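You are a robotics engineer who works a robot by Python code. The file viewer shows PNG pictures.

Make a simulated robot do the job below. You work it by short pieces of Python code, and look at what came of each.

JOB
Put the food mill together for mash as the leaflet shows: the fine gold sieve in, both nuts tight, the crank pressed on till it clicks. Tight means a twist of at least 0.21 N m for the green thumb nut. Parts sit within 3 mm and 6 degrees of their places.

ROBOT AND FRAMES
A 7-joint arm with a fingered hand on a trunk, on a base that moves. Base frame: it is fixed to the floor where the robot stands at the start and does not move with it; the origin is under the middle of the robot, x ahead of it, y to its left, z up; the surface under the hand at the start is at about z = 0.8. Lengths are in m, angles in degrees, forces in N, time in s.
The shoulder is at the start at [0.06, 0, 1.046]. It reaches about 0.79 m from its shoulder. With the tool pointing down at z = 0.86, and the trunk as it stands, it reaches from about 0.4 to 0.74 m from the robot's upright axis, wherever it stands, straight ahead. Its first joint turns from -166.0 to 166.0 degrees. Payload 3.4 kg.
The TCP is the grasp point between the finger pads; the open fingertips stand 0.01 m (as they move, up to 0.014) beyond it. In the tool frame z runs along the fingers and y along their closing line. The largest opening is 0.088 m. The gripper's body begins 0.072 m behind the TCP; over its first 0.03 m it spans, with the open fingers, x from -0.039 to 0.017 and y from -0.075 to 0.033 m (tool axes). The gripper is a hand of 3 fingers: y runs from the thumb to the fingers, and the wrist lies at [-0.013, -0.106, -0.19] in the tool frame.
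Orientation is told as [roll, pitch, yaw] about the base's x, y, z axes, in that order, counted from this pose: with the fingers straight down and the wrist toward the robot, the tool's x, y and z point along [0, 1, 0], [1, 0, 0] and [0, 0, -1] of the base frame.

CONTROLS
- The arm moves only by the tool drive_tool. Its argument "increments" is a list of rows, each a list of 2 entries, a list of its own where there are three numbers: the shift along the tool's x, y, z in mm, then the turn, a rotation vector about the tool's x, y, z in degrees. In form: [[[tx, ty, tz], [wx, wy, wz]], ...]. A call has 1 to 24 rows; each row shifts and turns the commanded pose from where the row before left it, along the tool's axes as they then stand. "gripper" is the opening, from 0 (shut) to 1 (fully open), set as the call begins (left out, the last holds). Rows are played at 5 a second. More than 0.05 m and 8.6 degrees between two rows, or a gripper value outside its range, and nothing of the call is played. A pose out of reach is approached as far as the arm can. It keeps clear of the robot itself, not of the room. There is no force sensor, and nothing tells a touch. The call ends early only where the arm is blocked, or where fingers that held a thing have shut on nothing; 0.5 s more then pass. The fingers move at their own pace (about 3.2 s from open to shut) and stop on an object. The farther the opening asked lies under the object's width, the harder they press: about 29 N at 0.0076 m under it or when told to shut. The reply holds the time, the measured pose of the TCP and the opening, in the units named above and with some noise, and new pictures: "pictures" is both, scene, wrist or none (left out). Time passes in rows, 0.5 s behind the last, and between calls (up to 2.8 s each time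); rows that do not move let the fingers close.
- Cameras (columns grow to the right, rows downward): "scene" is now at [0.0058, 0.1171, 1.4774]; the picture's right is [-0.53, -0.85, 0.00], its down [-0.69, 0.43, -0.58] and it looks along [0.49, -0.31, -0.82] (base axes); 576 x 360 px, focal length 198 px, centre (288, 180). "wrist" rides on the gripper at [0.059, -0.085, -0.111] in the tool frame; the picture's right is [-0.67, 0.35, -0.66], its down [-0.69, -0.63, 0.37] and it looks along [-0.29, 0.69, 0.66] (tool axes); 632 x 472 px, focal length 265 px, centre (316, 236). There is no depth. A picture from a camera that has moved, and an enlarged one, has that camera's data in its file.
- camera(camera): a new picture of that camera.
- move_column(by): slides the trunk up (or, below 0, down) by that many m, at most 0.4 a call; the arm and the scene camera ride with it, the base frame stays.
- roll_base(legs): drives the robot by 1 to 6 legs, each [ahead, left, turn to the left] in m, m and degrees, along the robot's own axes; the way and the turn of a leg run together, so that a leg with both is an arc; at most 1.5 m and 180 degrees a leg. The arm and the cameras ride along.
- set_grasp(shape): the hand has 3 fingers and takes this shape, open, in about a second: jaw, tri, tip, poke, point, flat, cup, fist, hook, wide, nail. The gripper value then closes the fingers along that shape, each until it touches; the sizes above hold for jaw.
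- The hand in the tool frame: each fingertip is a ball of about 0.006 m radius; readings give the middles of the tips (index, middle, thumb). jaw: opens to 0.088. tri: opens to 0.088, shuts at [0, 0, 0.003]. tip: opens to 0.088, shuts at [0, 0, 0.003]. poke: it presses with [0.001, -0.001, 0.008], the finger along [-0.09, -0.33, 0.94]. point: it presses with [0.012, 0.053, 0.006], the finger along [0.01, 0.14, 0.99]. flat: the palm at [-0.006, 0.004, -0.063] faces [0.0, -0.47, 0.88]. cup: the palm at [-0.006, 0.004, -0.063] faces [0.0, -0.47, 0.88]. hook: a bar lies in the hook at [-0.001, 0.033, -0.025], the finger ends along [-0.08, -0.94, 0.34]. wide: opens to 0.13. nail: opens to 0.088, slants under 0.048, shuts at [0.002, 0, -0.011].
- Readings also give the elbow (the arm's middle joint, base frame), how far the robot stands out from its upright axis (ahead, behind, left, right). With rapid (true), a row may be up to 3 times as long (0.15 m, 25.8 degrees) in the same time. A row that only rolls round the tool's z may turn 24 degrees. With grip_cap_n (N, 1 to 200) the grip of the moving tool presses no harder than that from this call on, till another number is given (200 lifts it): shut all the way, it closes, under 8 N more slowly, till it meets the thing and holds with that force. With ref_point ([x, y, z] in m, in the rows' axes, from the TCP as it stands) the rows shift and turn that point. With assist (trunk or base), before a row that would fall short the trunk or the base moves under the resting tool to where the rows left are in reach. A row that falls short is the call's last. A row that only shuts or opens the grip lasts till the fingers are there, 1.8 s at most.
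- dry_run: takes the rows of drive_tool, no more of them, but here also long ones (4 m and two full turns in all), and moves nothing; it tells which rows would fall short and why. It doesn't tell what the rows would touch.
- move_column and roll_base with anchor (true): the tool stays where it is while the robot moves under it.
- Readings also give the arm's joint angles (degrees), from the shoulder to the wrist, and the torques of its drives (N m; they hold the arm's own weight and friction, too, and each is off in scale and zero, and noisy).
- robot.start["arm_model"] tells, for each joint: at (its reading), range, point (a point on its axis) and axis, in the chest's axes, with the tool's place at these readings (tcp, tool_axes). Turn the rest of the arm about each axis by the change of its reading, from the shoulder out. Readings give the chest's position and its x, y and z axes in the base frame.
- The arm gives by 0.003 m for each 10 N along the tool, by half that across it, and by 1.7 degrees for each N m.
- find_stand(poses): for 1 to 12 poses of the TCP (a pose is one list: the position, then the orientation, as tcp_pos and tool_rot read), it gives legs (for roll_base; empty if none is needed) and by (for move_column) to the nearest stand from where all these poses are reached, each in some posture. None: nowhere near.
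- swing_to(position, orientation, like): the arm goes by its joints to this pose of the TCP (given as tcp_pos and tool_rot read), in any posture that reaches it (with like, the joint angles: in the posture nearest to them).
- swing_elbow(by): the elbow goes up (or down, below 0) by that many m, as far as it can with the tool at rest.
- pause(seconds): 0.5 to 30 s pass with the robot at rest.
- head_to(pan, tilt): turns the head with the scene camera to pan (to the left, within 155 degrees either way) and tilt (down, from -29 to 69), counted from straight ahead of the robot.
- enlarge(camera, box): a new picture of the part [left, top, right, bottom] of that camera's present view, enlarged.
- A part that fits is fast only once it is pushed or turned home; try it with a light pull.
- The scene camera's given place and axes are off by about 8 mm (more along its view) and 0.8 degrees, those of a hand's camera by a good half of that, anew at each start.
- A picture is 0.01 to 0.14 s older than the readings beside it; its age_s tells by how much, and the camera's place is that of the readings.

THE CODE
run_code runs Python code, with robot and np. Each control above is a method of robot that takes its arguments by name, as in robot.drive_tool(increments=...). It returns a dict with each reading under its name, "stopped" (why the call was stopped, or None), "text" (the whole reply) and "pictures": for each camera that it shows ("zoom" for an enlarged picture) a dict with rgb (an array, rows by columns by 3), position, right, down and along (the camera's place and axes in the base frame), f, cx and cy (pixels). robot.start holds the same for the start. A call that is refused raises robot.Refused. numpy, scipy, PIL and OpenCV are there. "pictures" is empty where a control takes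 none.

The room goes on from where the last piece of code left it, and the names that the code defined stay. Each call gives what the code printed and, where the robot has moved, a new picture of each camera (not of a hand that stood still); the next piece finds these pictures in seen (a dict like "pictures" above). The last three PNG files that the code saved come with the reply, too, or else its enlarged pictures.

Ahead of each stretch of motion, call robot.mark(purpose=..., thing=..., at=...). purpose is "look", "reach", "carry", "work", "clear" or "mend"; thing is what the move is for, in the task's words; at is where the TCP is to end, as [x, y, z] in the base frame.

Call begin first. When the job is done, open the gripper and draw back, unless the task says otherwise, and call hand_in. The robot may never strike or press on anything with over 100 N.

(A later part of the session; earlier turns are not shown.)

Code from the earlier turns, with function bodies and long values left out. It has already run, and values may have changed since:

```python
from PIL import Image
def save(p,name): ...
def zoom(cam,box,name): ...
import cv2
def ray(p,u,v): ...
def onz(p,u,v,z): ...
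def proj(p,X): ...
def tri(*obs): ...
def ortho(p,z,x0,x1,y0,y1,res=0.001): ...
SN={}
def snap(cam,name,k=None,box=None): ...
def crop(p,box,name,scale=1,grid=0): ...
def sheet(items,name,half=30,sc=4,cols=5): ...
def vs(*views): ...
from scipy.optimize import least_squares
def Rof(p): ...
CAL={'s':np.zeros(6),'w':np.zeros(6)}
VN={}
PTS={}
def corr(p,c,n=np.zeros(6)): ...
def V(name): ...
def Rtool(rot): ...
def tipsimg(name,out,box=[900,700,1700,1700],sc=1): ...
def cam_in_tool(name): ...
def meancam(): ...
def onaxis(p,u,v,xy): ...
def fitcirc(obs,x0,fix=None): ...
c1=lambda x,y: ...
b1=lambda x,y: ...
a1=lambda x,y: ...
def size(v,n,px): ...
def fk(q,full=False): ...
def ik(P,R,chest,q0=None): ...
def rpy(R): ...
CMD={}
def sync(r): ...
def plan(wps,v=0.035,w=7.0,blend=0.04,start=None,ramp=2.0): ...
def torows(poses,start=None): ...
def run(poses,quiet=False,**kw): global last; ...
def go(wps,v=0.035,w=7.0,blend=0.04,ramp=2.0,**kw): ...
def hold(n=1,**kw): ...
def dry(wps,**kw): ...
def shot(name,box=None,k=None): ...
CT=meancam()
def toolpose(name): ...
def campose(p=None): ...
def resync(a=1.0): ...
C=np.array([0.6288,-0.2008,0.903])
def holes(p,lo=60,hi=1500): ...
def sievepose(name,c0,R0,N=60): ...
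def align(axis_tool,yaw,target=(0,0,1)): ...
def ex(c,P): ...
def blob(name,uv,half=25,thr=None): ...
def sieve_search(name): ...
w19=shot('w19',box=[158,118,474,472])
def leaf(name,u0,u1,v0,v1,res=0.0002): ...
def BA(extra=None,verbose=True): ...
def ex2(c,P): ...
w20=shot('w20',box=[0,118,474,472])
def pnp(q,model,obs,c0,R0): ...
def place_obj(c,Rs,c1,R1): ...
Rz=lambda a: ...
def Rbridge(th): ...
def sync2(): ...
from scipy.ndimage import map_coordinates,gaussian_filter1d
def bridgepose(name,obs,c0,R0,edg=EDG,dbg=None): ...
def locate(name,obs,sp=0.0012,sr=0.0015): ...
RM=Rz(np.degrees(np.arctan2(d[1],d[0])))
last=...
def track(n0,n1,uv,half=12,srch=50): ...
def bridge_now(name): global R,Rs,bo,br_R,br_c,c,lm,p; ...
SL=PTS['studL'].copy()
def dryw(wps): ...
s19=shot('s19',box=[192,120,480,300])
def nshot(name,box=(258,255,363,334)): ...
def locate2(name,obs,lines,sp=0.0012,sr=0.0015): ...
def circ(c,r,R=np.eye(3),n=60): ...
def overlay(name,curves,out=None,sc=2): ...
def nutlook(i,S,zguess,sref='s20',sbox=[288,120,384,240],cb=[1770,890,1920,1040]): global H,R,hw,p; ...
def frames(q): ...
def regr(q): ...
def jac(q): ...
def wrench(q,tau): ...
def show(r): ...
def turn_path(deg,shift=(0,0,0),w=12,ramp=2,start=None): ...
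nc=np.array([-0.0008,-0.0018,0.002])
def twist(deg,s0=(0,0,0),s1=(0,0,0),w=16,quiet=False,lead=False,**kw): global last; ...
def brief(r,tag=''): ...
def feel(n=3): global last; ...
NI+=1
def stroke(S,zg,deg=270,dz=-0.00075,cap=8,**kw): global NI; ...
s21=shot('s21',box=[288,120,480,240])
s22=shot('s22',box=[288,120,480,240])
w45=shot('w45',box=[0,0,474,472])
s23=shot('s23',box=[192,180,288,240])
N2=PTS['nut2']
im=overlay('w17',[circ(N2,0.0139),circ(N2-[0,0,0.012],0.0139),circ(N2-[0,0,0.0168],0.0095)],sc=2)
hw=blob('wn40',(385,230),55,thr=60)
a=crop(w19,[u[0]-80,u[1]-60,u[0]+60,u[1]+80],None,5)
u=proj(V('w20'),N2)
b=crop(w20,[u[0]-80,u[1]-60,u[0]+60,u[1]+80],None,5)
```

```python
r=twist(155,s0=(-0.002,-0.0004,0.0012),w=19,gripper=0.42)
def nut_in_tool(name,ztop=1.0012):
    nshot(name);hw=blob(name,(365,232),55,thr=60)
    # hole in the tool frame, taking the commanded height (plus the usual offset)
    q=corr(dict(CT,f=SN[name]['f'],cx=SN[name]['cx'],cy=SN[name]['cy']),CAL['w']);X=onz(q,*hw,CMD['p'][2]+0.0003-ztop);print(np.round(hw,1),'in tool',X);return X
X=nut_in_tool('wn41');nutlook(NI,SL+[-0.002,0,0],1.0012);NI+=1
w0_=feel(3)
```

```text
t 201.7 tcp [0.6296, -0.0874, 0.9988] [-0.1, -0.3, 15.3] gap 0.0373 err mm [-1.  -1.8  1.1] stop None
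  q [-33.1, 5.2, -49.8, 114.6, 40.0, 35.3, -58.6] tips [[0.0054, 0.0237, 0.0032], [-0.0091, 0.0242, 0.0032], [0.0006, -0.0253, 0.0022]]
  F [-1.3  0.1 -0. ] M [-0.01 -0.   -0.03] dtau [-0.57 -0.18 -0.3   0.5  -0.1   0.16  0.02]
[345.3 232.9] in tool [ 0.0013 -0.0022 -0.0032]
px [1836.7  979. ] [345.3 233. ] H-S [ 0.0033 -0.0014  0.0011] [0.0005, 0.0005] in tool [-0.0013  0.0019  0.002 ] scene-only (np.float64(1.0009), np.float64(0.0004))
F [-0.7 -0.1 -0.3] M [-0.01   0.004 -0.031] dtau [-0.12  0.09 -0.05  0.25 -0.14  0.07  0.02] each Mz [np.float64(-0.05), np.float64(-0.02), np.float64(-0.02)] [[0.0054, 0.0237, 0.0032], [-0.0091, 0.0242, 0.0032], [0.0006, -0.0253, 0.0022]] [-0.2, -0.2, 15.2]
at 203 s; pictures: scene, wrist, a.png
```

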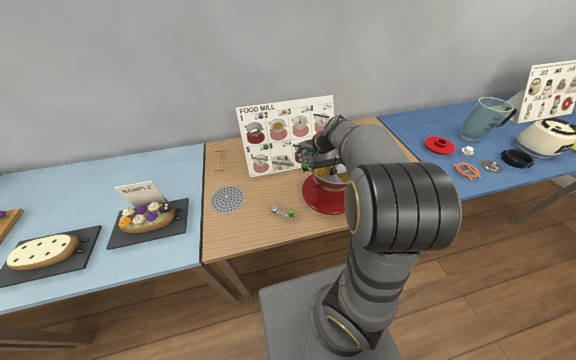

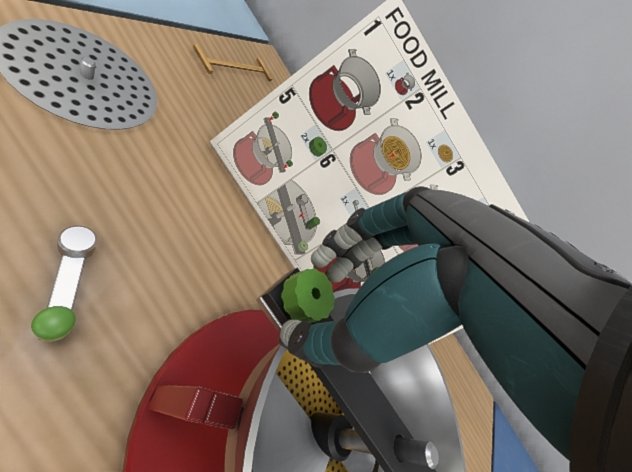

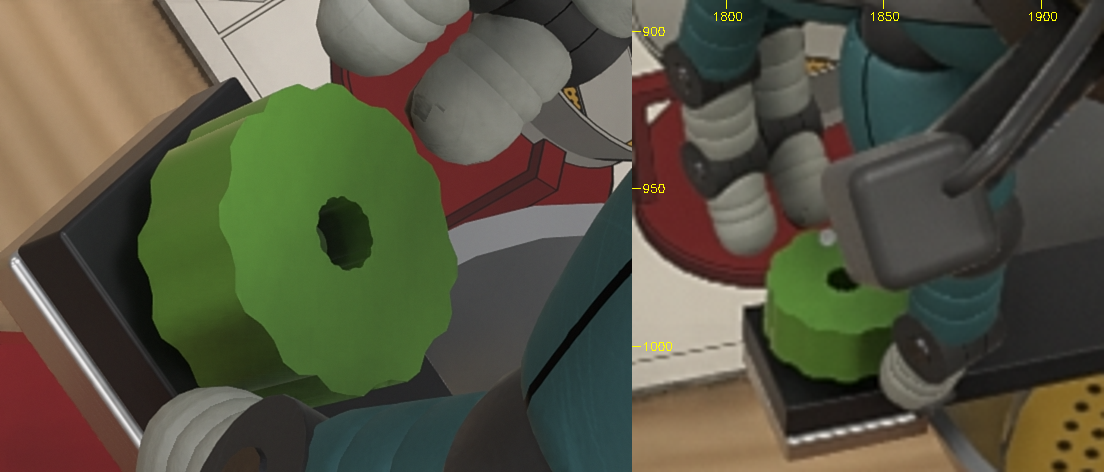

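```python
def nutphase(name,ztop=1.0012):
    q=V(name);im=SN[name]['rgb'].astype(float);gr=(im[...,1]-np.maximum(im[...,0],im[...,2]))/(im[...,1]+10)
    hw=blob(name,(360,232),60,thr=55);c=onz(q,*hw,ztop);d=c-q['position'];a0=np.arctan2(d[1],d[0])
    A=a0+np.radians(np.arange(-55,95,1.0));rs=np.arange(0.011,0.017,0.00002);E=[]
    for a in A:
        uv=proj(q,c+rs[:,None]*[np.cos(a),np.sin(a),0]);g=map_coordinates(gr,(uv-0.5)[:,::-1].T,order=1);E.append(rs[np.argmax(g<g[:30].mean()*0.4)])
    E=np.array(E);M=np.stack([A*0+1,np.cos(A),np.sin(A),np.cos(12*A),np.sin(12*A)],1)
    x=least_squares(lambda x:M@x-E,[0.0137,0,0,0,0],loss='soft_l1',f_scale=1e-4,x_scale=1e-3).x
    return round(np.degrees(np.arctan2(x[4],x[3]))/12%30,1),round(np.hypot(x[3],x[4])*1e3,2)
print([nutphase(n) for n in('wn30','wn16','wn40','wn41')])
nc=np.array([-0.0005,-0.0015,0.002])
r=run([(CMD['p']+CMD['R']@[0.0007,0,0.0005],CMD['R'])]*4,gripper=0.0,grip_cap_n=18);nshot('wt');print(nutphase('wt'))
for i in range(3):
    r=twist(-5,w=20,quiet=True);w=brief(r);nshot('wt');print('   nut phase',nutphase('wt'),r['fingertips'])
    if w[5]<-0.36 or np.linalg.norm(w[:2])>8:break
w=feel(2);Image.fromarray(SN['wt']['rgb']).save('a.png')
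```

```text
[(np.float64(2.9), np.float64(0.44)), (np.float64(3.5), np.float64(0.41)), (np.float64(16.6), np.float64(0.43)), (np.float64(16.1), np.float64(0.38))]
t 205.2 tcp [0.629, -0.087, 0.9985] [-0.2, -0.2, 15.2] gap 0.0213 err mm [-1.5 -2.1  1.3] stop None
  q [-33.3, 5.0, -49.8, 114.8, 39.6, 35.1, -58.1] tips [[0.0052, 0.0132, 0.003], [-0.0086, 0.0142, 0.0031], [-0.0001, -0.0193, 0.002]]
  F [-2.4 -0.6  0.1] M [-0.02  0.01 -0.03] dtau [ 0.1   0.01 -0.22  0.5  -0.34  0.22  0.  ]
(np.float64(15.8), np.float64(0.33))
 t 206.0 yaw 10.1 gap 0.0214 F [ 1.7 -1.1 -0.2] Mz -0.1 cmd z 0.9972
   nut phase (np.float64(16.5), np.float64(0.37)) [[0.0052, 0.0132, 0.003], [-0.0086, 0.0142, 0.0031], [-0.0012, -0.0196, 0.0021]]
 t 206.7 yaw 5.4 gap 0.0206 F [ 2.  -2.9 -0.9] Mz -0.16 cmd z 0.9972
   nut phase (np.float64(17.0), np.float64(0.42)) [[0.0065, 0.0128, 0.0026], [-0.0091, 0.0133, 0.0025], [-0.0021, -0.0193, 0.0016]]
 t 207.6 yaw 0.5 gap 0.018 F [ 2.6 -2.3 -1.5] Mz -0.19 cmd z 0.9972
   nut phase (np.float64(16.6), np.float64(0.4)) [[0.0073, 0.0132, 0.0031], [-0.0092, 0.014, 0.0027], [-0.0021, -0.0193, 0.0016]]
F [ 0.5 -2.9 -0.4] M [ 0.005 -0.004 -0.208] dtau [ 1.68  0.01 -1.29 -0.04 -0.18 -0.38  0.08] each Mz [np.float64(-0.2), np.float64(-0.21)] [[0.0049, 0.0132, 0.0033], [-0.0092, 0.014, 0.0027], [-0.0021, -0.0193, 0.0016]] [-0.3, -0.1, 0.8]
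at 209 s; pictures: scene, wrist, a.png
```

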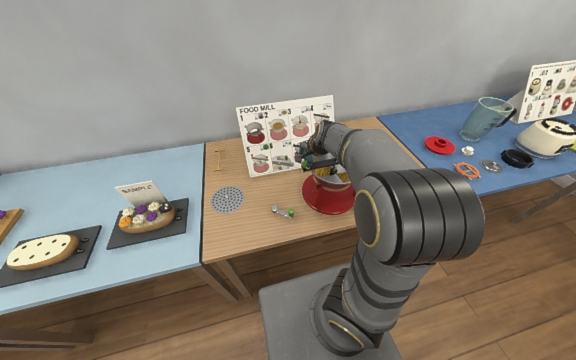

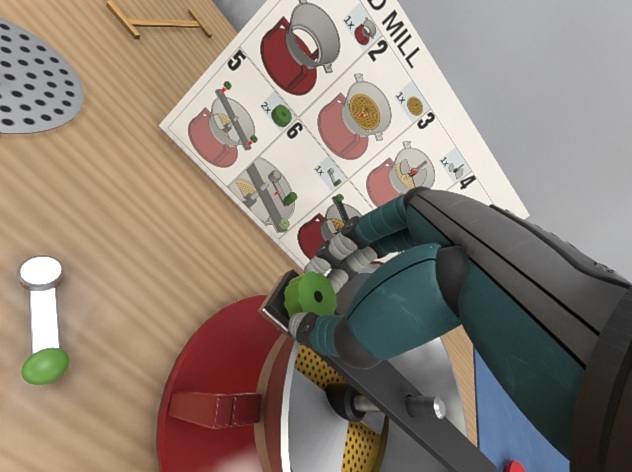

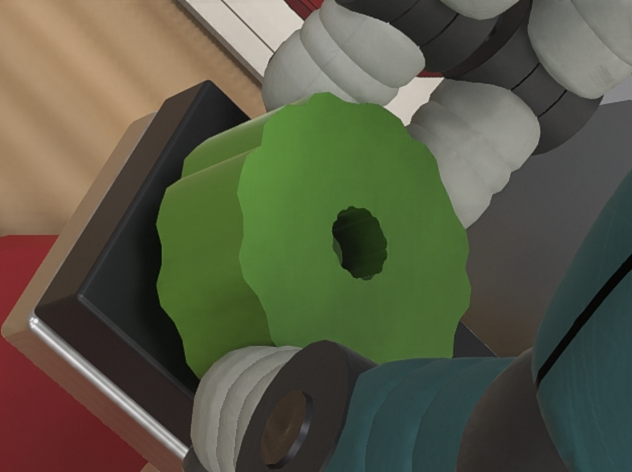

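```python
for i in range(4):
    r=twist(-5,w=20,quiet=True,s0=np.r_[-w[:2]*0.00012,0],grip_cap_n=22);w=brief(r);nshot('wt');print('   nut phase',nutphase('wt'),r['fingertips'])
    if w[5]<-0.36 or np.linalg.norm(w[:2])>8:break
w=feel(2);Image.fromarray(SN['wt']['rgb']).save('a.png')
```

```text
t 209.9 yaw -4.3 gap 0.0184 F [ 1.8  0.2 -2.5] Mz -0.21 cmd z 0.9972
   nut phase (np.float64(15.9), np.float64(0.4)) [[0.0073, 0.0121, 0.0028], [-0.0092, 0.014, 0.0027], [-0.0014, -0.0188, 0.0017]]
 t 210.6 yaw -9.3 gap 0.0184 F [-0.7 -0.3 -0. ] Mz -0.32 cmd z 0.9972
   nut phase (np.float64(11.4), np.float64(0.39)) [[0.0068, 0.0131, 0.0028], [-0.0092, 0.014, 0.0027], [-0.0014, -0.0188, 0.0017]]
time: 212.2
tcp_pos: [0.6322, -0.0869, 0.9971]
tool_rot: [0.0, -0.6, -14.6]
finger_gap: 0.0032
shape: jaw
fingertips: [[0.0044, 0.0021, 0.0021], [-0.0083, 0.0035, 0.0021], [0.012, 0.0048, -0.0039]]
joint angles: [-43.0, 0.2, -48.6, 118.6, -13.2, 24.6, 19.3]
joint torques: [-0.89, -3.26, 0.57, -3.33, 0.12, 0.17, 0.06]
elbow: [0.237, -0.0447, 1.3052]
joints allow a turn about the tool's z of: [0.0, 0.0]
trunk travel left (down, up): [-0.519, 0.071]
robot x, y, heading: [0.1375, -0.0418, 0.1]
stands out: [0.527, 0.272, 0.273, 0.273]
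chest position: [0.142, -0.0384, 1.0461]
chest axes: [[1.0, -0.0024, -0.0003], [0.0024, 1.0, -0.0002], [0.0003, 0.0002, 1.0]]
head pan, tilt: [-15.0, 48.1]
stopped in row 1: the held thing left the tool; the commanded pose is now the measured one
Traceback (most recent call last):
  File "code87", line 3, in <module>
    r=twist(-5,w=20,quiet=True,s0=np.r_[-w[:2]*0.00012,0],grip_cap_n=22);w=brief(r);nshot('wt');print('   nut phase',nutphase('wt'),r['fingertips'])
  File "code79", line 15, in twist
    if r['stopped']: print(r['text']);sync2();raise RuntimeError('stopped')
                                              ^^^^^^^^^^^^^^^^^^^^^^^^^^^^^
RuntimeError: stopped
at 213 s; pictures: scene, wrist, 932_zoom.png, 934_zoom.png
```

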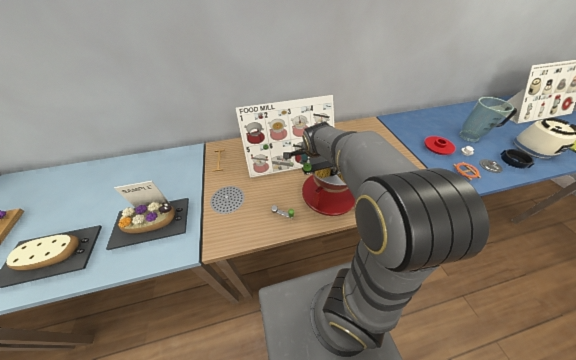

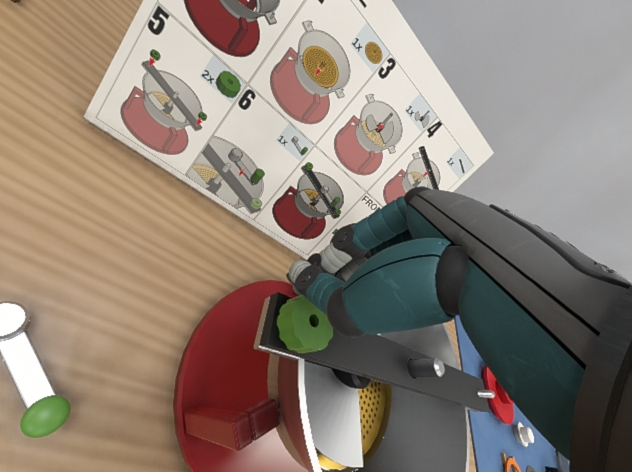

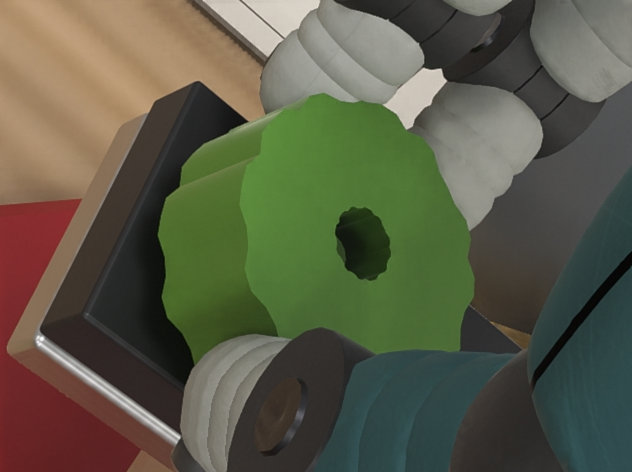

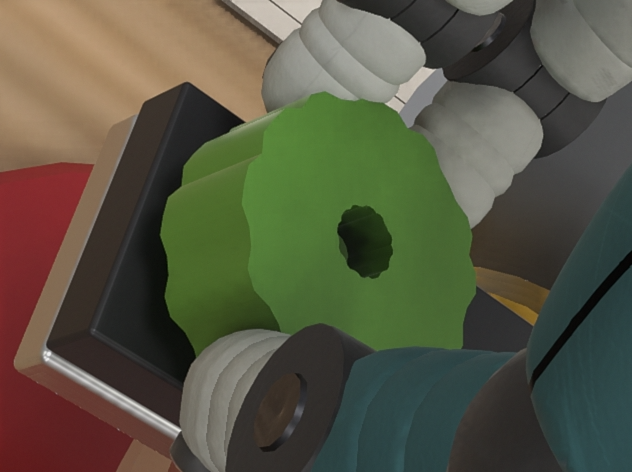

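```python
show(last)
robot.mark(purpose='mend',thing='green thumb nut (left one)',at=[0.632,-0.087,1.03])
r=go([(CMD['p']+[0.002,0,0.03],[0,0,-14.6])],v=0.012)
w46=shot('w46');s24=shot('s24',box=[192,120,480,240])
crop(w46,[500,900,2200,1888],'a.png',0.75,100);crop(s24,[1700,800,2300,1320],'b.png',1.8,50)
```

```text
t 212.2 tcp [0.6322, -0.0869, 0.9971] [0.0, -0.6, -14.6] gap 0.0032 err mm [ 0.1 -0.2 -0.9] stop stopped in row 1: the held thing left the tool; the commanded pose is now the measured one
  q [-43.0, 0.2, -48.6, 118.6, -13.2, 24.6, 19.3] tips [[0.0044, 0.0021, 0.0021], [-0.0083, 0.0035, 0.0021], [0.012, 0.0048, -0.0039]]
  F [-5.5  2.5  2. ] M [-0.01  0.   -0.07] dtau [-0.97 -0.33  0.79  0.88  0.19  0.79  0.04]
t 214.6 tcp [0.6338, -0.085, 1.0285] [-0.1, -0.1, -14.6] gap 0.0027 err mm [-0.3  1.7  0.5] stop None
  q [-43.0, -1.9, -47.8, 114.2, -13.9, 31.2, 18.9] tips [[0.0025, 0.0015, 0.0033], [-0.0087, 0.0005, 0.0029], [0.0062, -0.0069, 0.0006]]
  F [ 0.   0.2 -0.2] M [ 0.   -0.   -0.02] dtau [-0.15 -0.2   0.03  0.22  0.03 -0.01  0.02]
at 215 s; pictures: scene, wrist, a.png, b.png
```

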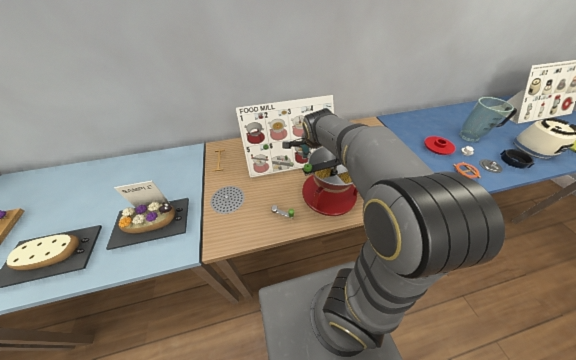

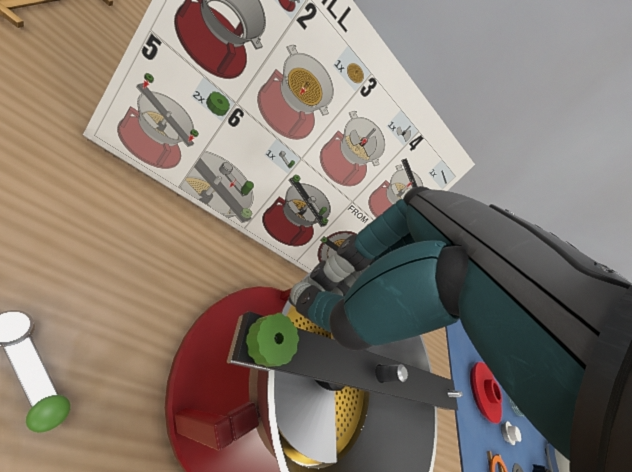

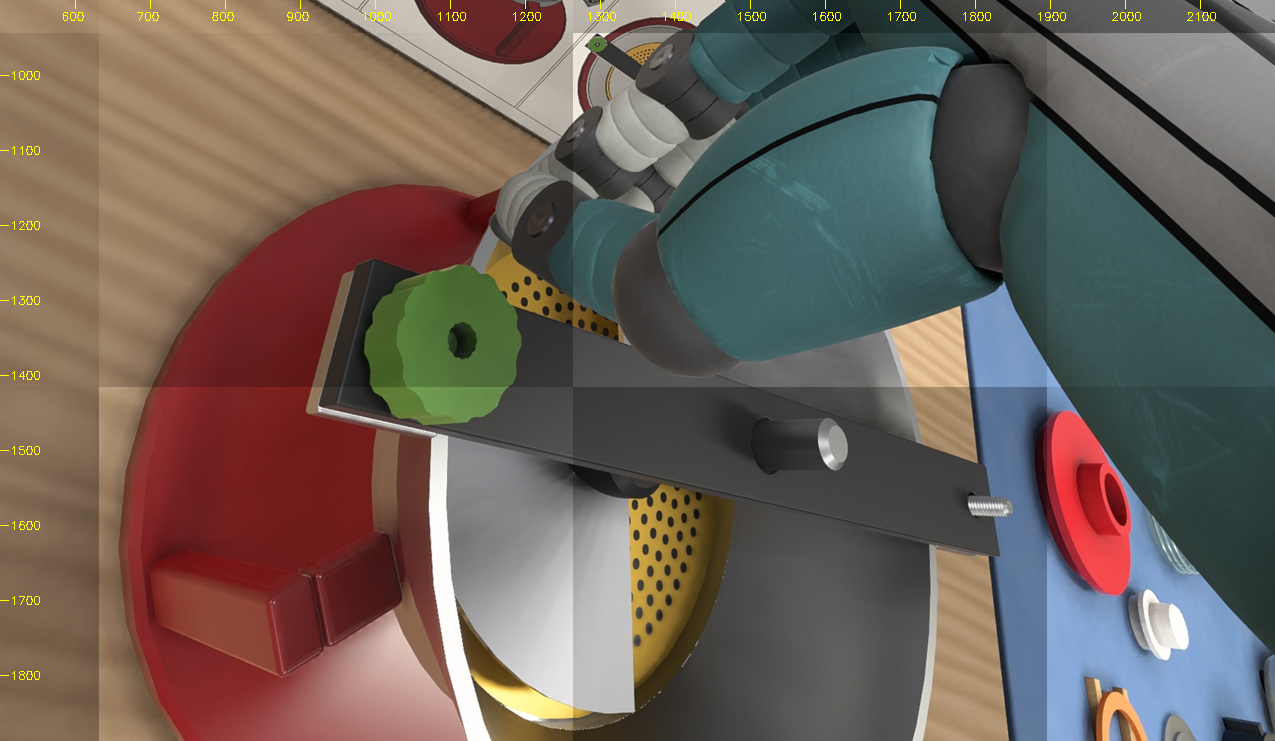

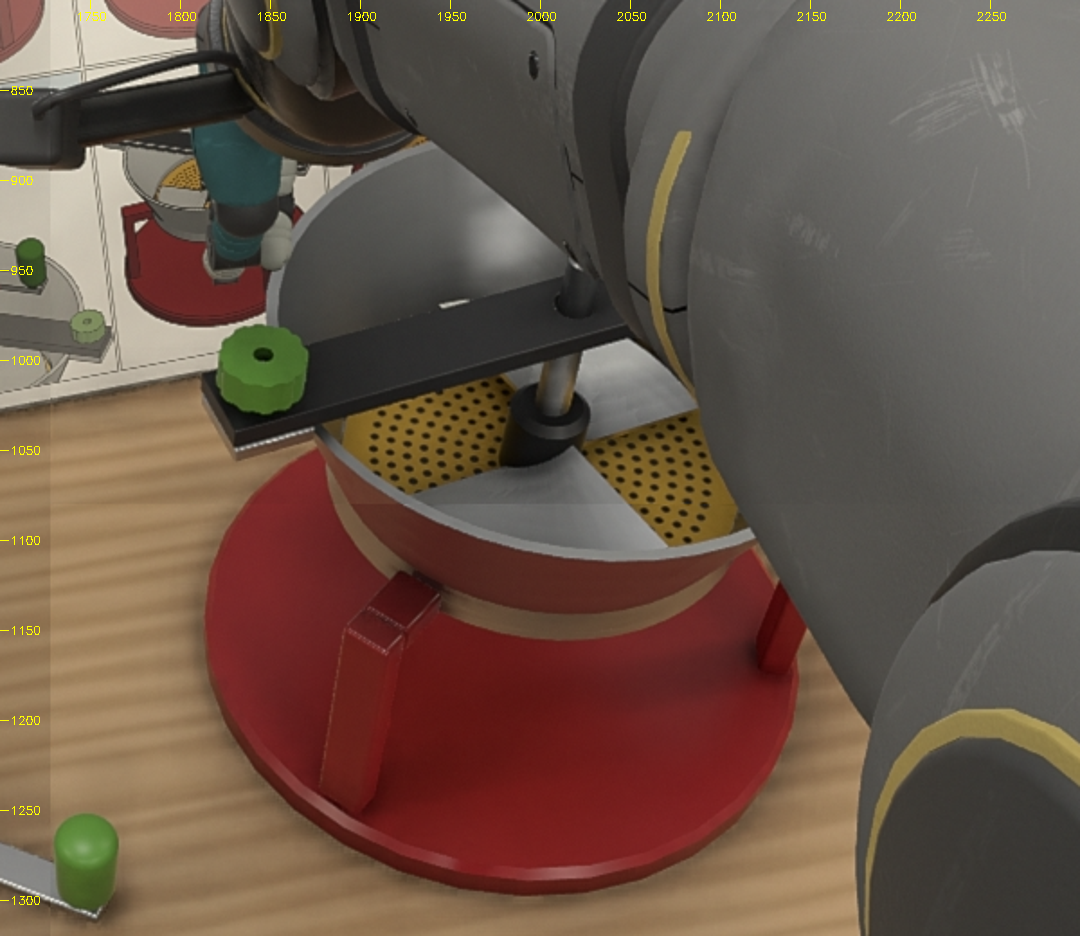

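```python
it=[('w46','top',(1616,1491.5)),('w46','studR',(1847,1576)),('w46','nL',blob('w46',(1115,1353),35,thr=62)),('s24','nL',blob('s24',(1846,997),9))]+[('w46',n,tuple(proj(V('w46'),PTS[n]))) for n in('lbl','ltr','hub')]
sheet(it,'b.png',half=60,sc=2,cols=4)
X,e=tri((V('w46'),*it[2][2]),(V('s24'),*it[3][2]));print(X,e)
print(onz(V('w46'),1616,1491.5,1.0066),onz(V('w46'),1847,1576,0.9964))
```

```text
[ 0.6129 -0.0867  1.0025] [0.0009, 0.0009]
[ 0.6236 -0.2033  1.0066] [ 0.6323 -0.319   0.9964]
at 215 s; pictures: b.png
```

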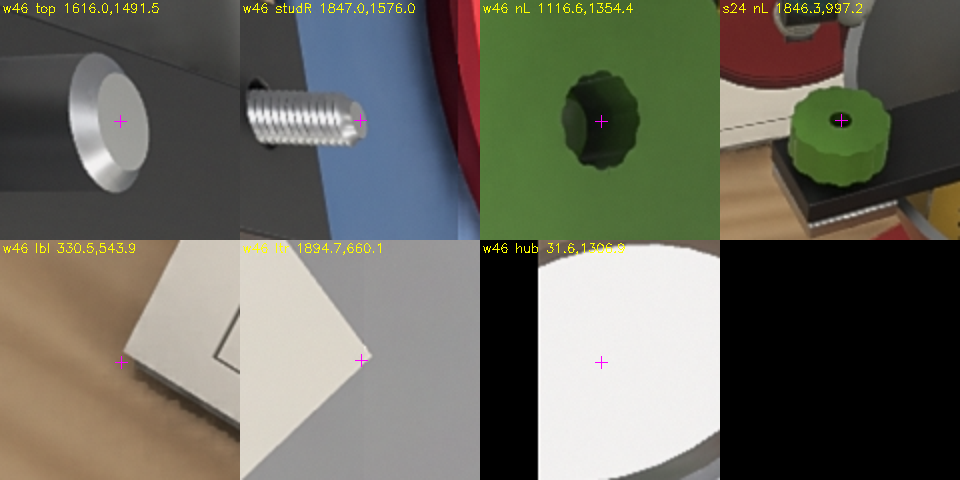

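```python
def millpose(views,x0):
    """views: name -> (fixed landmarks, mill points); returns centre and azimuth of the left stud"""
    MM=dict(studR=[-0.1142,0,0.9964],nL=[0.1142,0,1.0012],nR=[-0.1142,0,1.0012],top=[-0.0005,0,1.0066]);names=list(views)
    def f(x):
        r=[]
        for i,v in enumerate(names):
            n=x[3+6*i:9+6*i];r+=list(n[:3]/(0.0012 if v[0]=='w' else 0.0005))+list(n[3:]/(0.002 if v[0]=='w' else 0.0008));q=corr(SN[v],CAL[v[0]],n)
            for k,u in views[v][0].items(): r+=list((proj(q,PTS[k])-u)/1.0)
            for k,u in views[v][1].items(): r+=list((proj(q,np.r_[x[:2],0]+Rz(x[2])@MM[k])-u)/(3 if k=='top' else 0.8))
        return np.array(r)
    s=least_squares(f,np.r_[x0,np.zeros(6*len(names))],x_scale=[1e-3,1e-3,0.3]+[1e-3]*6*len(names))
    for i,v in enumerate(names): VN[v]=s.x[3+6*i:9+6*i]
    print(s.x[:3],np.round(s.fun,1));return s.x[:3]
MP=millpose({'w46':(dict(lbl=(331.5,539),ltr=(1900.5,658.3)),dict(top=(1618,1492),studR=(1845.5,1576.3),nL=(1116.3,1353.8))),'s24':({},dict(nL=(1846.3,997.2)))},[0.623,-0.2,94.7])
def setmill(MP):
    global SL,SRt,RM
    C[:2]=MP[:2];RM=Rz(MP[2]);SL=np.r_[MP[:2],0.9964]+RM@[0.1142,0,0];SRt=np.r_[MP[:2],0.9964]-RM@[0.1142,0,0];print(SL,SRt)
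setmill(MP)
def nutzoom(name,X,ref=None):
    p=robot.camera(camera='wrist')['pictures']['wrist'];u=proj(corr(p,CAL['w']),X);x0,y0=int(round(u[0]-60)),int(round(u[1]-39));nshot(name,(x0,y0,x0+105,y0+79))
    if ref: VN[name]=VN[ref]
nutzoom('wn50',np.r_[SL[:2],1.0012],'w46');ph=nutphase('wn50');print(ph,'relative to mill',(ph[0]-(MP[2]-88.72))%30)
```

```text
[ 0.6225 -0.201  94.5895] [ 0.2  0.3 -1.4 -0.5  0.7 -0.   0.1  0.3 -0.2 -0.   0.1  1.2  0.1 -0.2 -0.2 -0.2 -0.1 -0.6  0.1 -0.5  0.  -0.4  0.5 -0.1]
[ 0.6133 -0.0872  0.9964] [ 0.6316 -0.3148  0.9964]
(np.float64(18.1), np.float64(0.4)) relative to mill 12.230480828192817
at 215 s; pictures: 963_zoom.png
```

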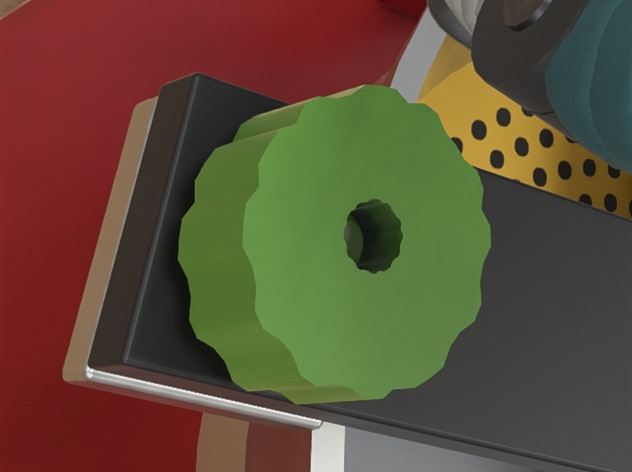

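```python
N2=PTS['nut2'].copy();Rg=Rtool([0,0,25]);G=N2-Rg@np.array([0.0,-0.0013,0]);G[2]=0.8147
robot.mark(purpose='reach',thing='green thumb nut (right one)',at=G.round(3).tolist())
r=go([(CMD['p']+[0.01,0,0.035],[0,0,0])],v=0.02,gripper=0.5,grip_cap_n=8,quiet=True)
bx,by,_=last['robot x, y, heading']
last=robot.roll_base(legs=[[0.18-bx,-0.42-by,0]]);print(last['stopped'],last['robot x, y, heading']);sync2();show(last)
wp=[((0.85,-0.405,1.02),Rg),(G+[0,0,0.1],None),(G+[0,0,0.03],None)]
dry(wp+[(G,None)])
s25=shot('s25',box=[96,60,384,240]);crop(s25,[1150,750,1900,1350],'a.png',1.5,50);print(last['elbow'])
```

```text
None [0.1818, -0.4191, -0.0]
t 218.5 tcp [0.6852, -0.4664, 1.0629] [-0.3, -0.1, -0.1] gap 0.0438 err mm [-0.3 -0.   0. ] stop None
  q [-42.4, -0.5, -51.9, 106.6, 8.7, 37.3, -15.0] tips [[0.0054, 0.0277, 0.0047], [-0.009, 0.0281, 0.0034], [0.0011, -0.0286, 0.0023]]
  F [ 0.1 -0.4 -0.7] M [-0.02  0.   -0.08] dtau [-0.02 -0.02 -0.04  0.33 -0.18  0.    0.04]
every row is in reach
fingertips at the last pose, as now bent (base frame): [[0.887, -0.375, 0.811], [0.893, -0.388, 0.812], [0.837, -0.404, 0.812]]
[0.2789, -0.4261, 1.3074]
at 219 s; pictures: scene, wrist, a.png
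```

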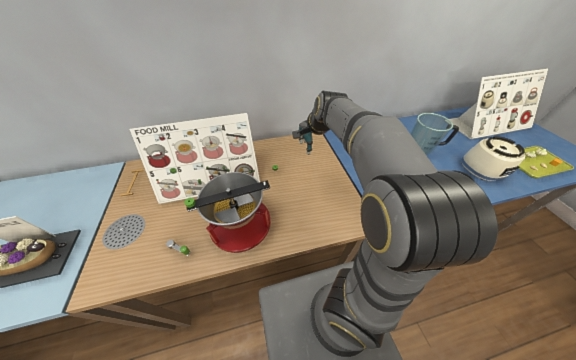

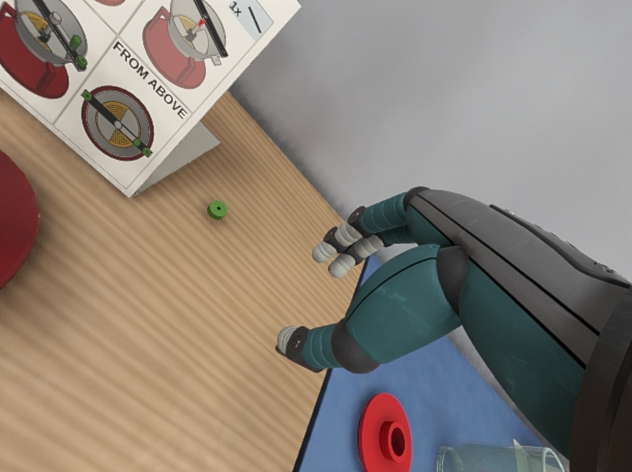

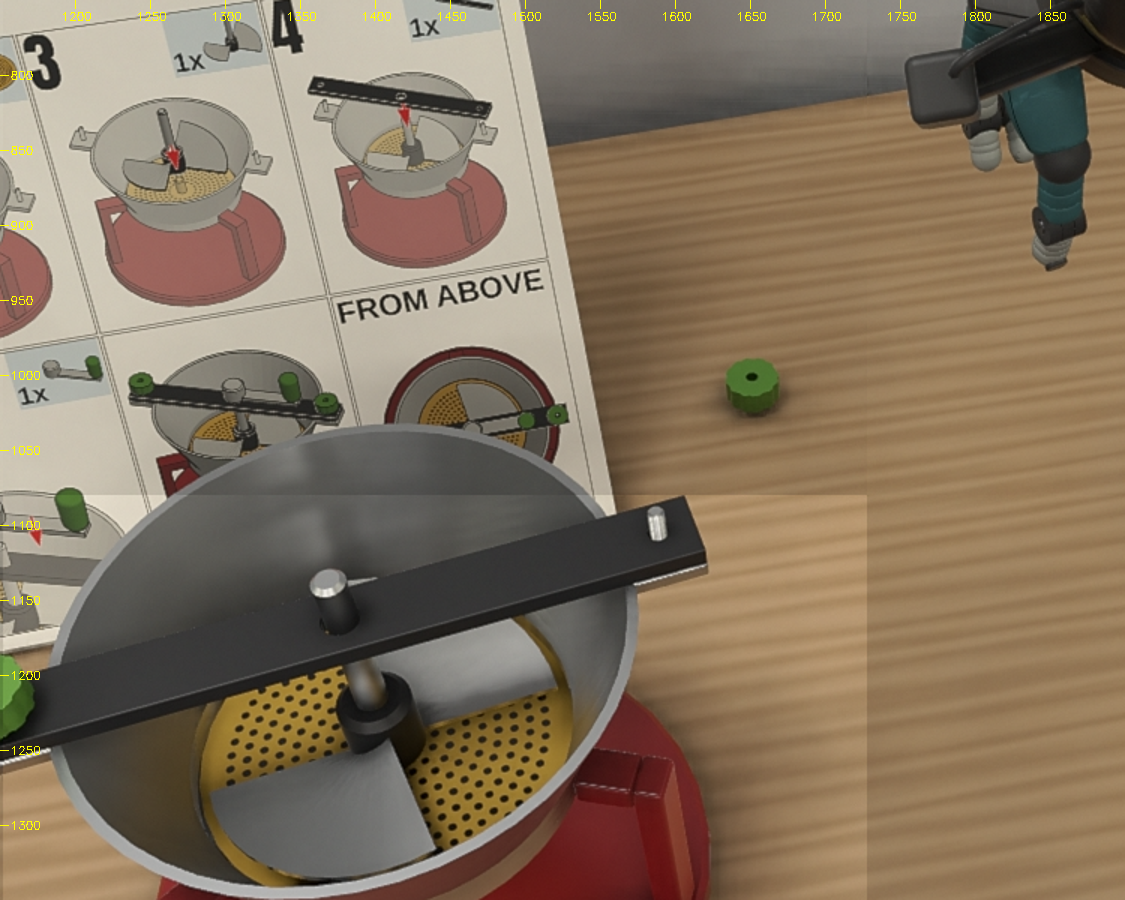

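```python
hn=blob('s25',(1651,1001),8);hl=blob('s25',proj(V('s25'),np.r_[SL[:2],1.0012]),11);print(hn,proj(V('s25'),N2),hl)
MP=millpose({'w46':(dict(lbl=(331.5,539),ltr=(1900.5,658.3)),dict(top=(1618,1492),studR=(1845.5,1576.3),nL=(1116.3,1353.8))),'s24':({},dict(nL=(1846.3,997.2))),'s25':(dict(nut2=hn),dict(nL=hl,studR=(1587,1090.5),top=(1368.3,1136)))},MP);setmill(MP)
r=run(plan(wp,v=0.032,blend=0.06)+[(G+[0,0,0.03],Rg)]);print(r['elbow'])
nutzoom('wn51',N2);print(proj(V('wn51'),N2),blob('wn51',proj(V('wn51'),N2),50,thr=55));Image.fromarray(SN['wn51']['rgb']).save('a.png')
```

```text
(np.float64(1651.3064516129032), np.float64(1001.4354838709677)) [1651.589  1001.6957] (np.float64(1134.509900990099), np.float64(1207.8366336633662))
[ 0.6224 -0.2004 94.5653] [ 0.3  0.8 -1.7 -0.9  0.5 -0.4  0.2  0.3 -0.1  0.1  0.2  1.2  0.2 -0.3 -0.4 -0.2 -0.1 -0.2  0.  -0.1  0.1 -0.1  0.2  0.  -0.1 -0.6 -0.2 -0.4  0.2 -0.3 -0.6
  0.1  0.2 -0.   0.6 -0.   0.1  0.3]
[ 0.6133 -0.0865  0.9964] [ 0.6314 -0.3142  0.9964]
t 222.5 tcp [0.8645, -0.3908, 0.8449] [0.1, 0.0, 25.0] gap 0.0438 err mm [1.  0.5 0.2] stop None
  q [-9.9, 60.6, -24.1, 60.4, 60.4, 38.9, -62.8] tips [[0.0054, 0.0277, 0.0047], [-0.009, 0.0281, 0.0034], [0.0011, -0.0286, 0.0023]]
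  F [-0.7 -0.1 -0.2] M [-0.03 -0.   -0.  ] dtau [-0.49 -0.09 -0.03  0.45 -0.17  0.04 -0.01]
[0.4852, -0.3945, 1.146]
[358.8184 230.1003] (np.float64(348.29772638181106), np.float64(227.2749901999216))
at 223 s; pictures: scene, wrist, a.png
```

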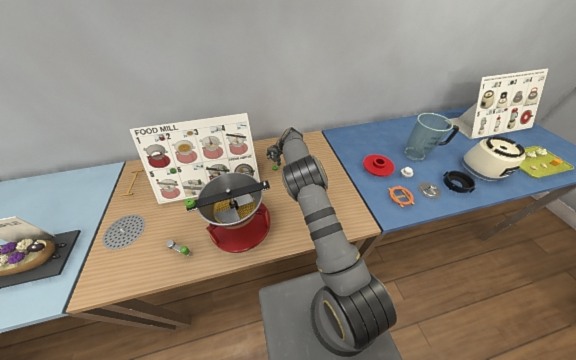

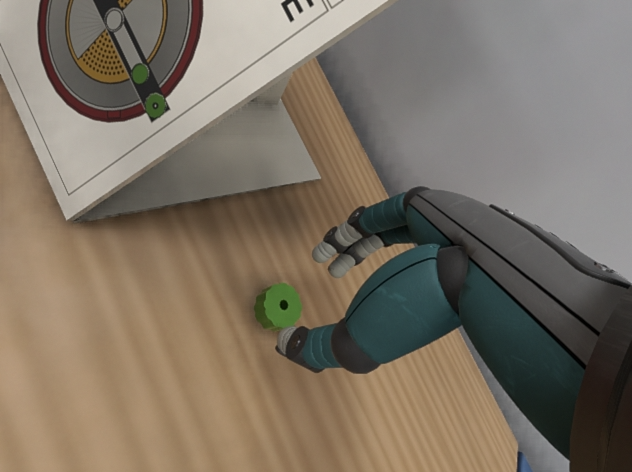

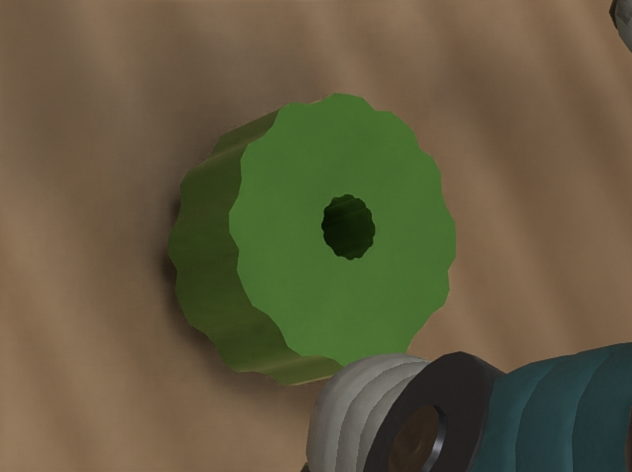

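```python
p,R=toolpose('wn51');n2=onz(V('wn51'),348.3,227.3,0.8176);d=(n2-R@np.array([0.0,-0.0013,0]))-p;d[2]=-0.0302;print(d)
r=run(plan([(CMD['p']+d,None)],v=0.011),gripper=0.42,quiet=True)
r=hold(2,gripper=0.0,grip_cap_n=8);nshot('wn52');print(blob('wn52',(362,232),55,thr=55))
assert 0.017<r['finger_gap']<0.025
nc=np.array([-0.0005,-0.0015,0.002])
Rp=Rtool([0,0,130]);T=SRt-Rp@nc;T[2]=1.028
robot.mark(purpose='carry',thing='green thumb nut (right one)',at=[round(T[0],3),round(T[1],3),1.002])
wp=[(CMD['p']+[-0.01,-0.005,0.12],None),((0.78,-0.39,1.055),[0,0,55]),(T+[0,0,0.027],Rp),(T,None)]
dry(wp)
w_=[(a,rpy(CMD['R']) if b is None else (rpy(b) if np.ndim(b)==2 else b)) for a,b in wp[:3]]+[((T[0],T[1],0.998),[0,0,y]) for y in np.arange(130,-141,-30)];dryw(w_)
```

```text
[-0.0009  0.0005 -0.0302]
t 225.5 tcp [0.8622, -0.391, 0.8157] [0.0, 0.1, 25.0] gap 0.0229 err mm [-0.4 -0.2  1.2] stop None
  q [-8.7, 63.7, -21.6, 60.0, 61.8, 35.9, -65.6] tips [[0.0052, 0.017, 0.0035], [-0.0097, 0.0163, 0.0034], [-0.0004, -0.0171, 0.0022]]
  F [-0.7 -0.1 -0.2] M [-0.01  0.   -0.02] dtau [-0.13  0.31 -0.07  0.19 -0.11  0.08  0.01]
(np.float64(368.5488888888889), np.float64(220.97037037037038))
every row is in reach
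fingertips at the last pose, as now bent (base frame): [[0.615, -0.304, 1.025], [0.628, -0.295, 1.025], [0.641, -0.327, 1.026]]
every row is in reach
at 226 s; pictures: scene, wrist, 984_zoom.png
```

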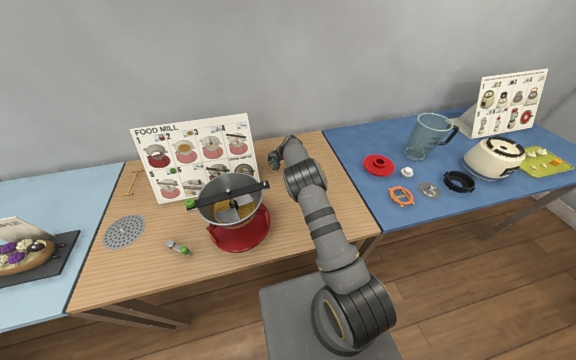

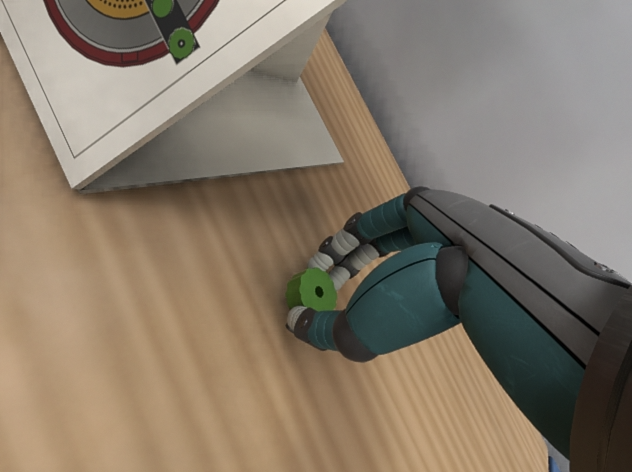

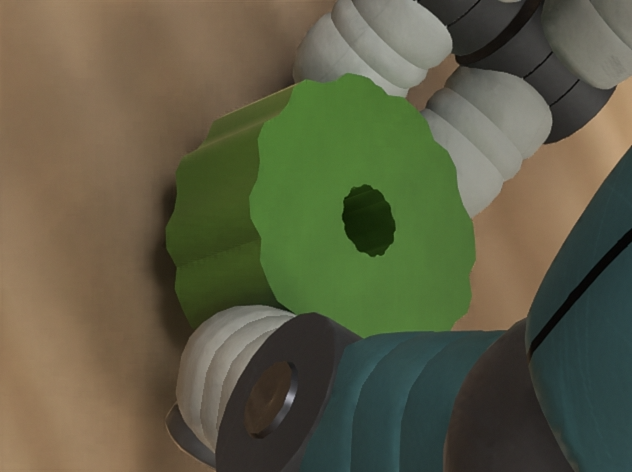

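```python
r=run(plan(wp,v=0.03,w=7.5,blend=0.05,ramp=3)+[(T,Rp)]);print(r['elbow'])
w53=shot('w53');nshot('wn53');s26=shot('s26',box=[192,120,288,240])
crop(s26,[1480,960,1720,1180],'c.png',4,50)
Image.fromarray(cv2.resize(SN['wn53']['rgb'],None,fx=2,fy=2,interpolation=cv2.INTER_CUBIC)).save('a.png')
PTS['sR']=SRt;PTS['nL']=np.r_[SL[:2],1.0012];PTS['top2']=onz(V('s25'),1368.3,1136,1.0066);print(PTS['top2'])
sheet([('w53',n,tuple(proj(V('w53'),PTS[n]))) for n in('sR','top2','nL','hub')],'b.png',half=55,sc=3,cols=4)
```

```text
t 230.6 tcp [0.6307, -0.3132, 1.0269] [0.0, -0.1, 130.3] gap 0.0213 err mm [ 0.6  0.2 -1.1] stop None
  q [-12.4, 29.2, -11.5, 74.7, 34.1, 100.9, -130.1] tips [[0.0054, 0.0168, 0.0027], [-0.0092, 0.0164, 0.0028], [-0.0004, -0.0174, 0.0029]]
  F [ 0.5 -0.5  0.1] M [-0.02  0.   -0.02] dtau [ 0.13  0.13 -0.04 -0.38 -0.13 -0.09  0.02]
[0.3959, -0.3928, 1.2556]
[ 0.623  -0.2008  1.0066]
at 231 s; pictures: scene, wrist, c.png, a.png, b.png
```

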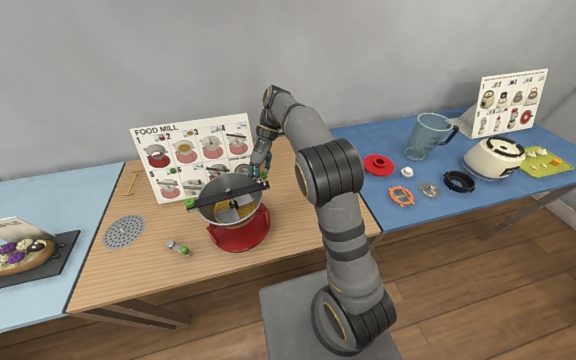

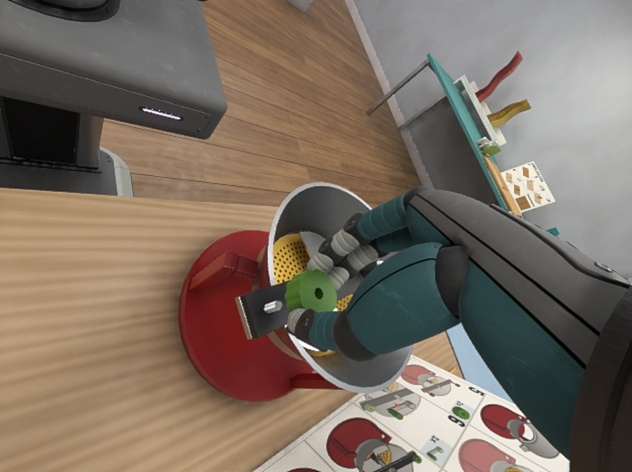

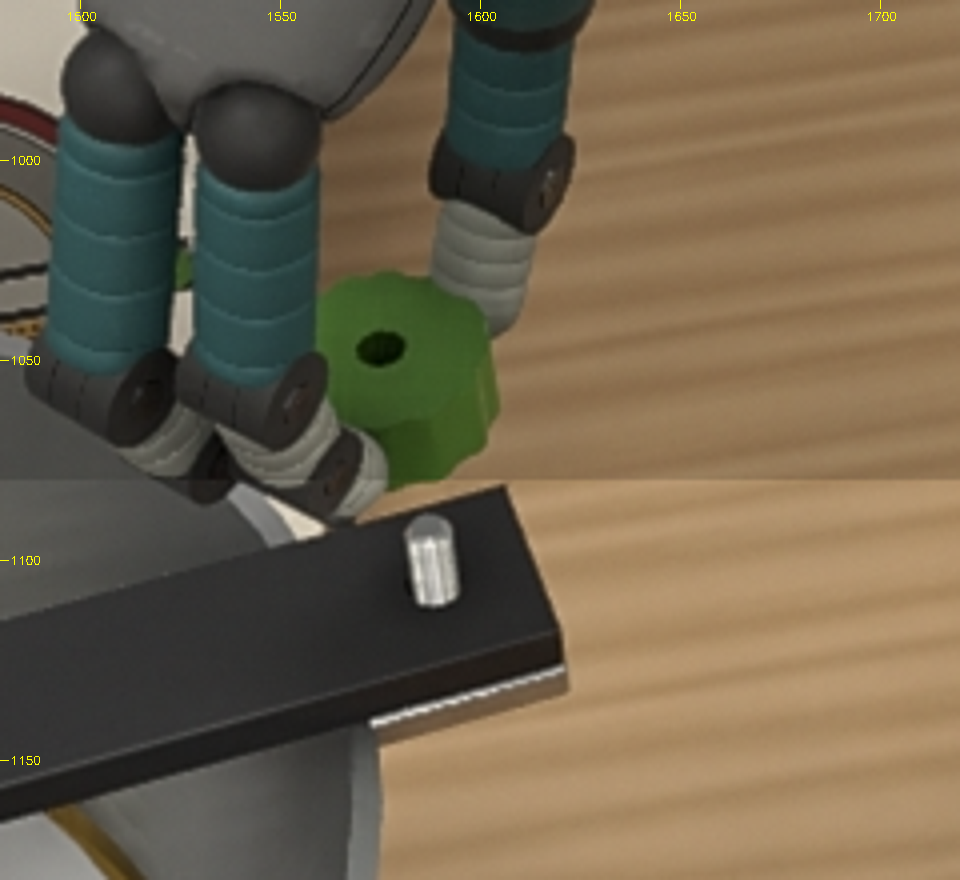

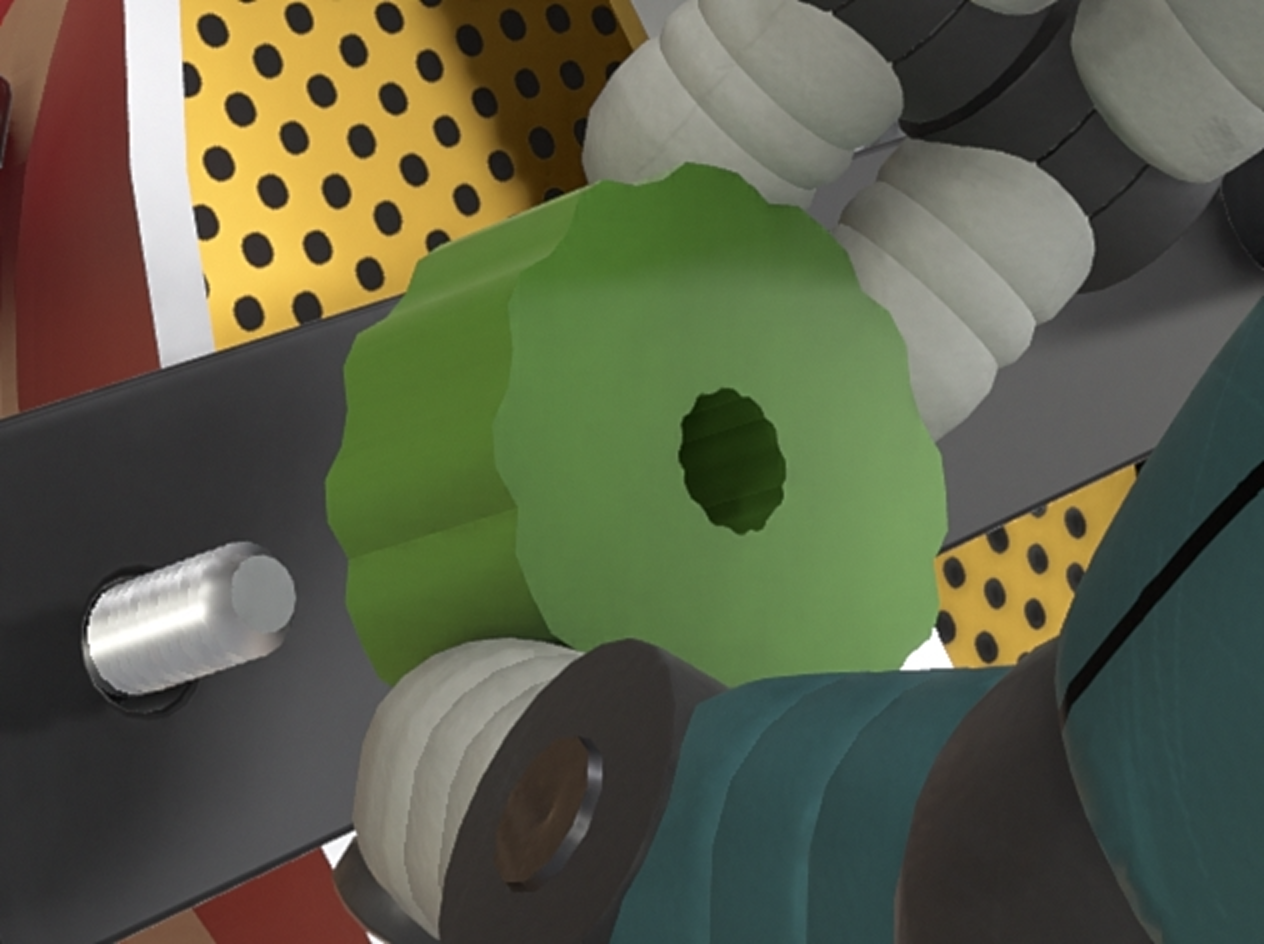

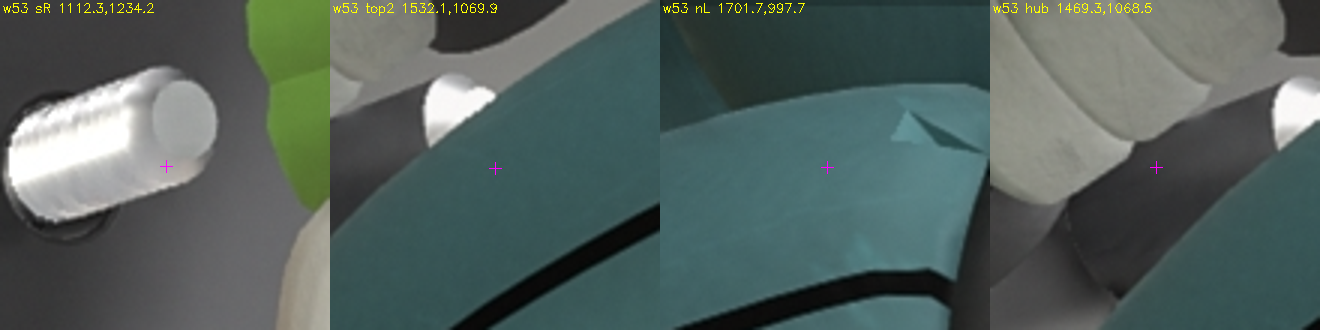

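```python
locate('wn53',dict(sR=(131.7,297)));locate('s26',dict(sR=(1586.7,1091.3)),0.0005,0.001)
hs=blob('s26',(1575,1047),9);hw=blob('wn53',(366,231),50,thr=60)
H,e=tri((V('s26'),*hs),(V('wn53'),*hw));p,R=toolpose('wn53');print(hs,hw,H-SRt,e,'in tool',R.T@(H-p),p)
overlay('wn53',[circ(H,0.0139),circ(H-[0,0,0.012],0.0139)],'b.png')
assert np.linalg.norm((H-SRt)[:2])<0.004
T1=CMD['p']+np.r_[(SRt-H)[:2],SRt[2]+0.017+0.0018-H[2]]
r=run(plan([(np.r_[T1[:2],T1[2]+0.007],None),(T1,None)],v=0.006,blend=0.004)+[(T1,CMD['R'])])
KW=dict(sref='s26',sbox=[192,120,288,240],cb=[1510,1000,1660,1150])
NI=60;nutlook(NI,SRt,1.015,**KW);NI+=1
```

```text
view wn53 [ 1.9 -1.1 -0.9] [-0.02 -0.02 -0.02] [-0.   0.1]
view s26 [-0.1 -0.3 -0. ] [-0.03  0.01 -0.03] [0.3 0. ]
(np.float64(1575.3072289156626), np.float64(1047.2469879518073)) (np.float64(363.23174801835626), np.float64(228.0006257822278)) [0.0009 0.0024 0.0342] [0.0003, 0.0003] in tool [-0.0007 -0.     -0.0029] [ 0.6318 -0.3123  1.0277]
t 232.0 tcp [0.6293, -0.3162, 1.0119] [0.0, -0.1, 130.3] gap 0.0213 err mm [ 0.1 -0.5 -0.7] stop None
  q [-12.1, 29.3, -11.4, 77.6, 33.7, 98.4, -131.9] tips [[0.0054, 0.0168, 0.0027], [-0.0092, 0.0164, 0.0028], [-0.0004, -0.0174, 0.0029]]
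  F [ 0.3 -0.6  0.1] M [-0.03 -0.01  0.04] dtau [-0.32 -0.57 -0.04 -0.04 -0.22 -0.1  -0.02]
px [1585.  1069.6] [363.3 227.9] H-S [-0.0029 -0.0008  0.0197] [0.0006, 0.0006] in tool [-0.0004 -0.0008 -0.0041] scene-only (np.float64(1.0138), np.float64(0.0006))
at 232 s; pictures: scene, wrist, b.png, a.png
```

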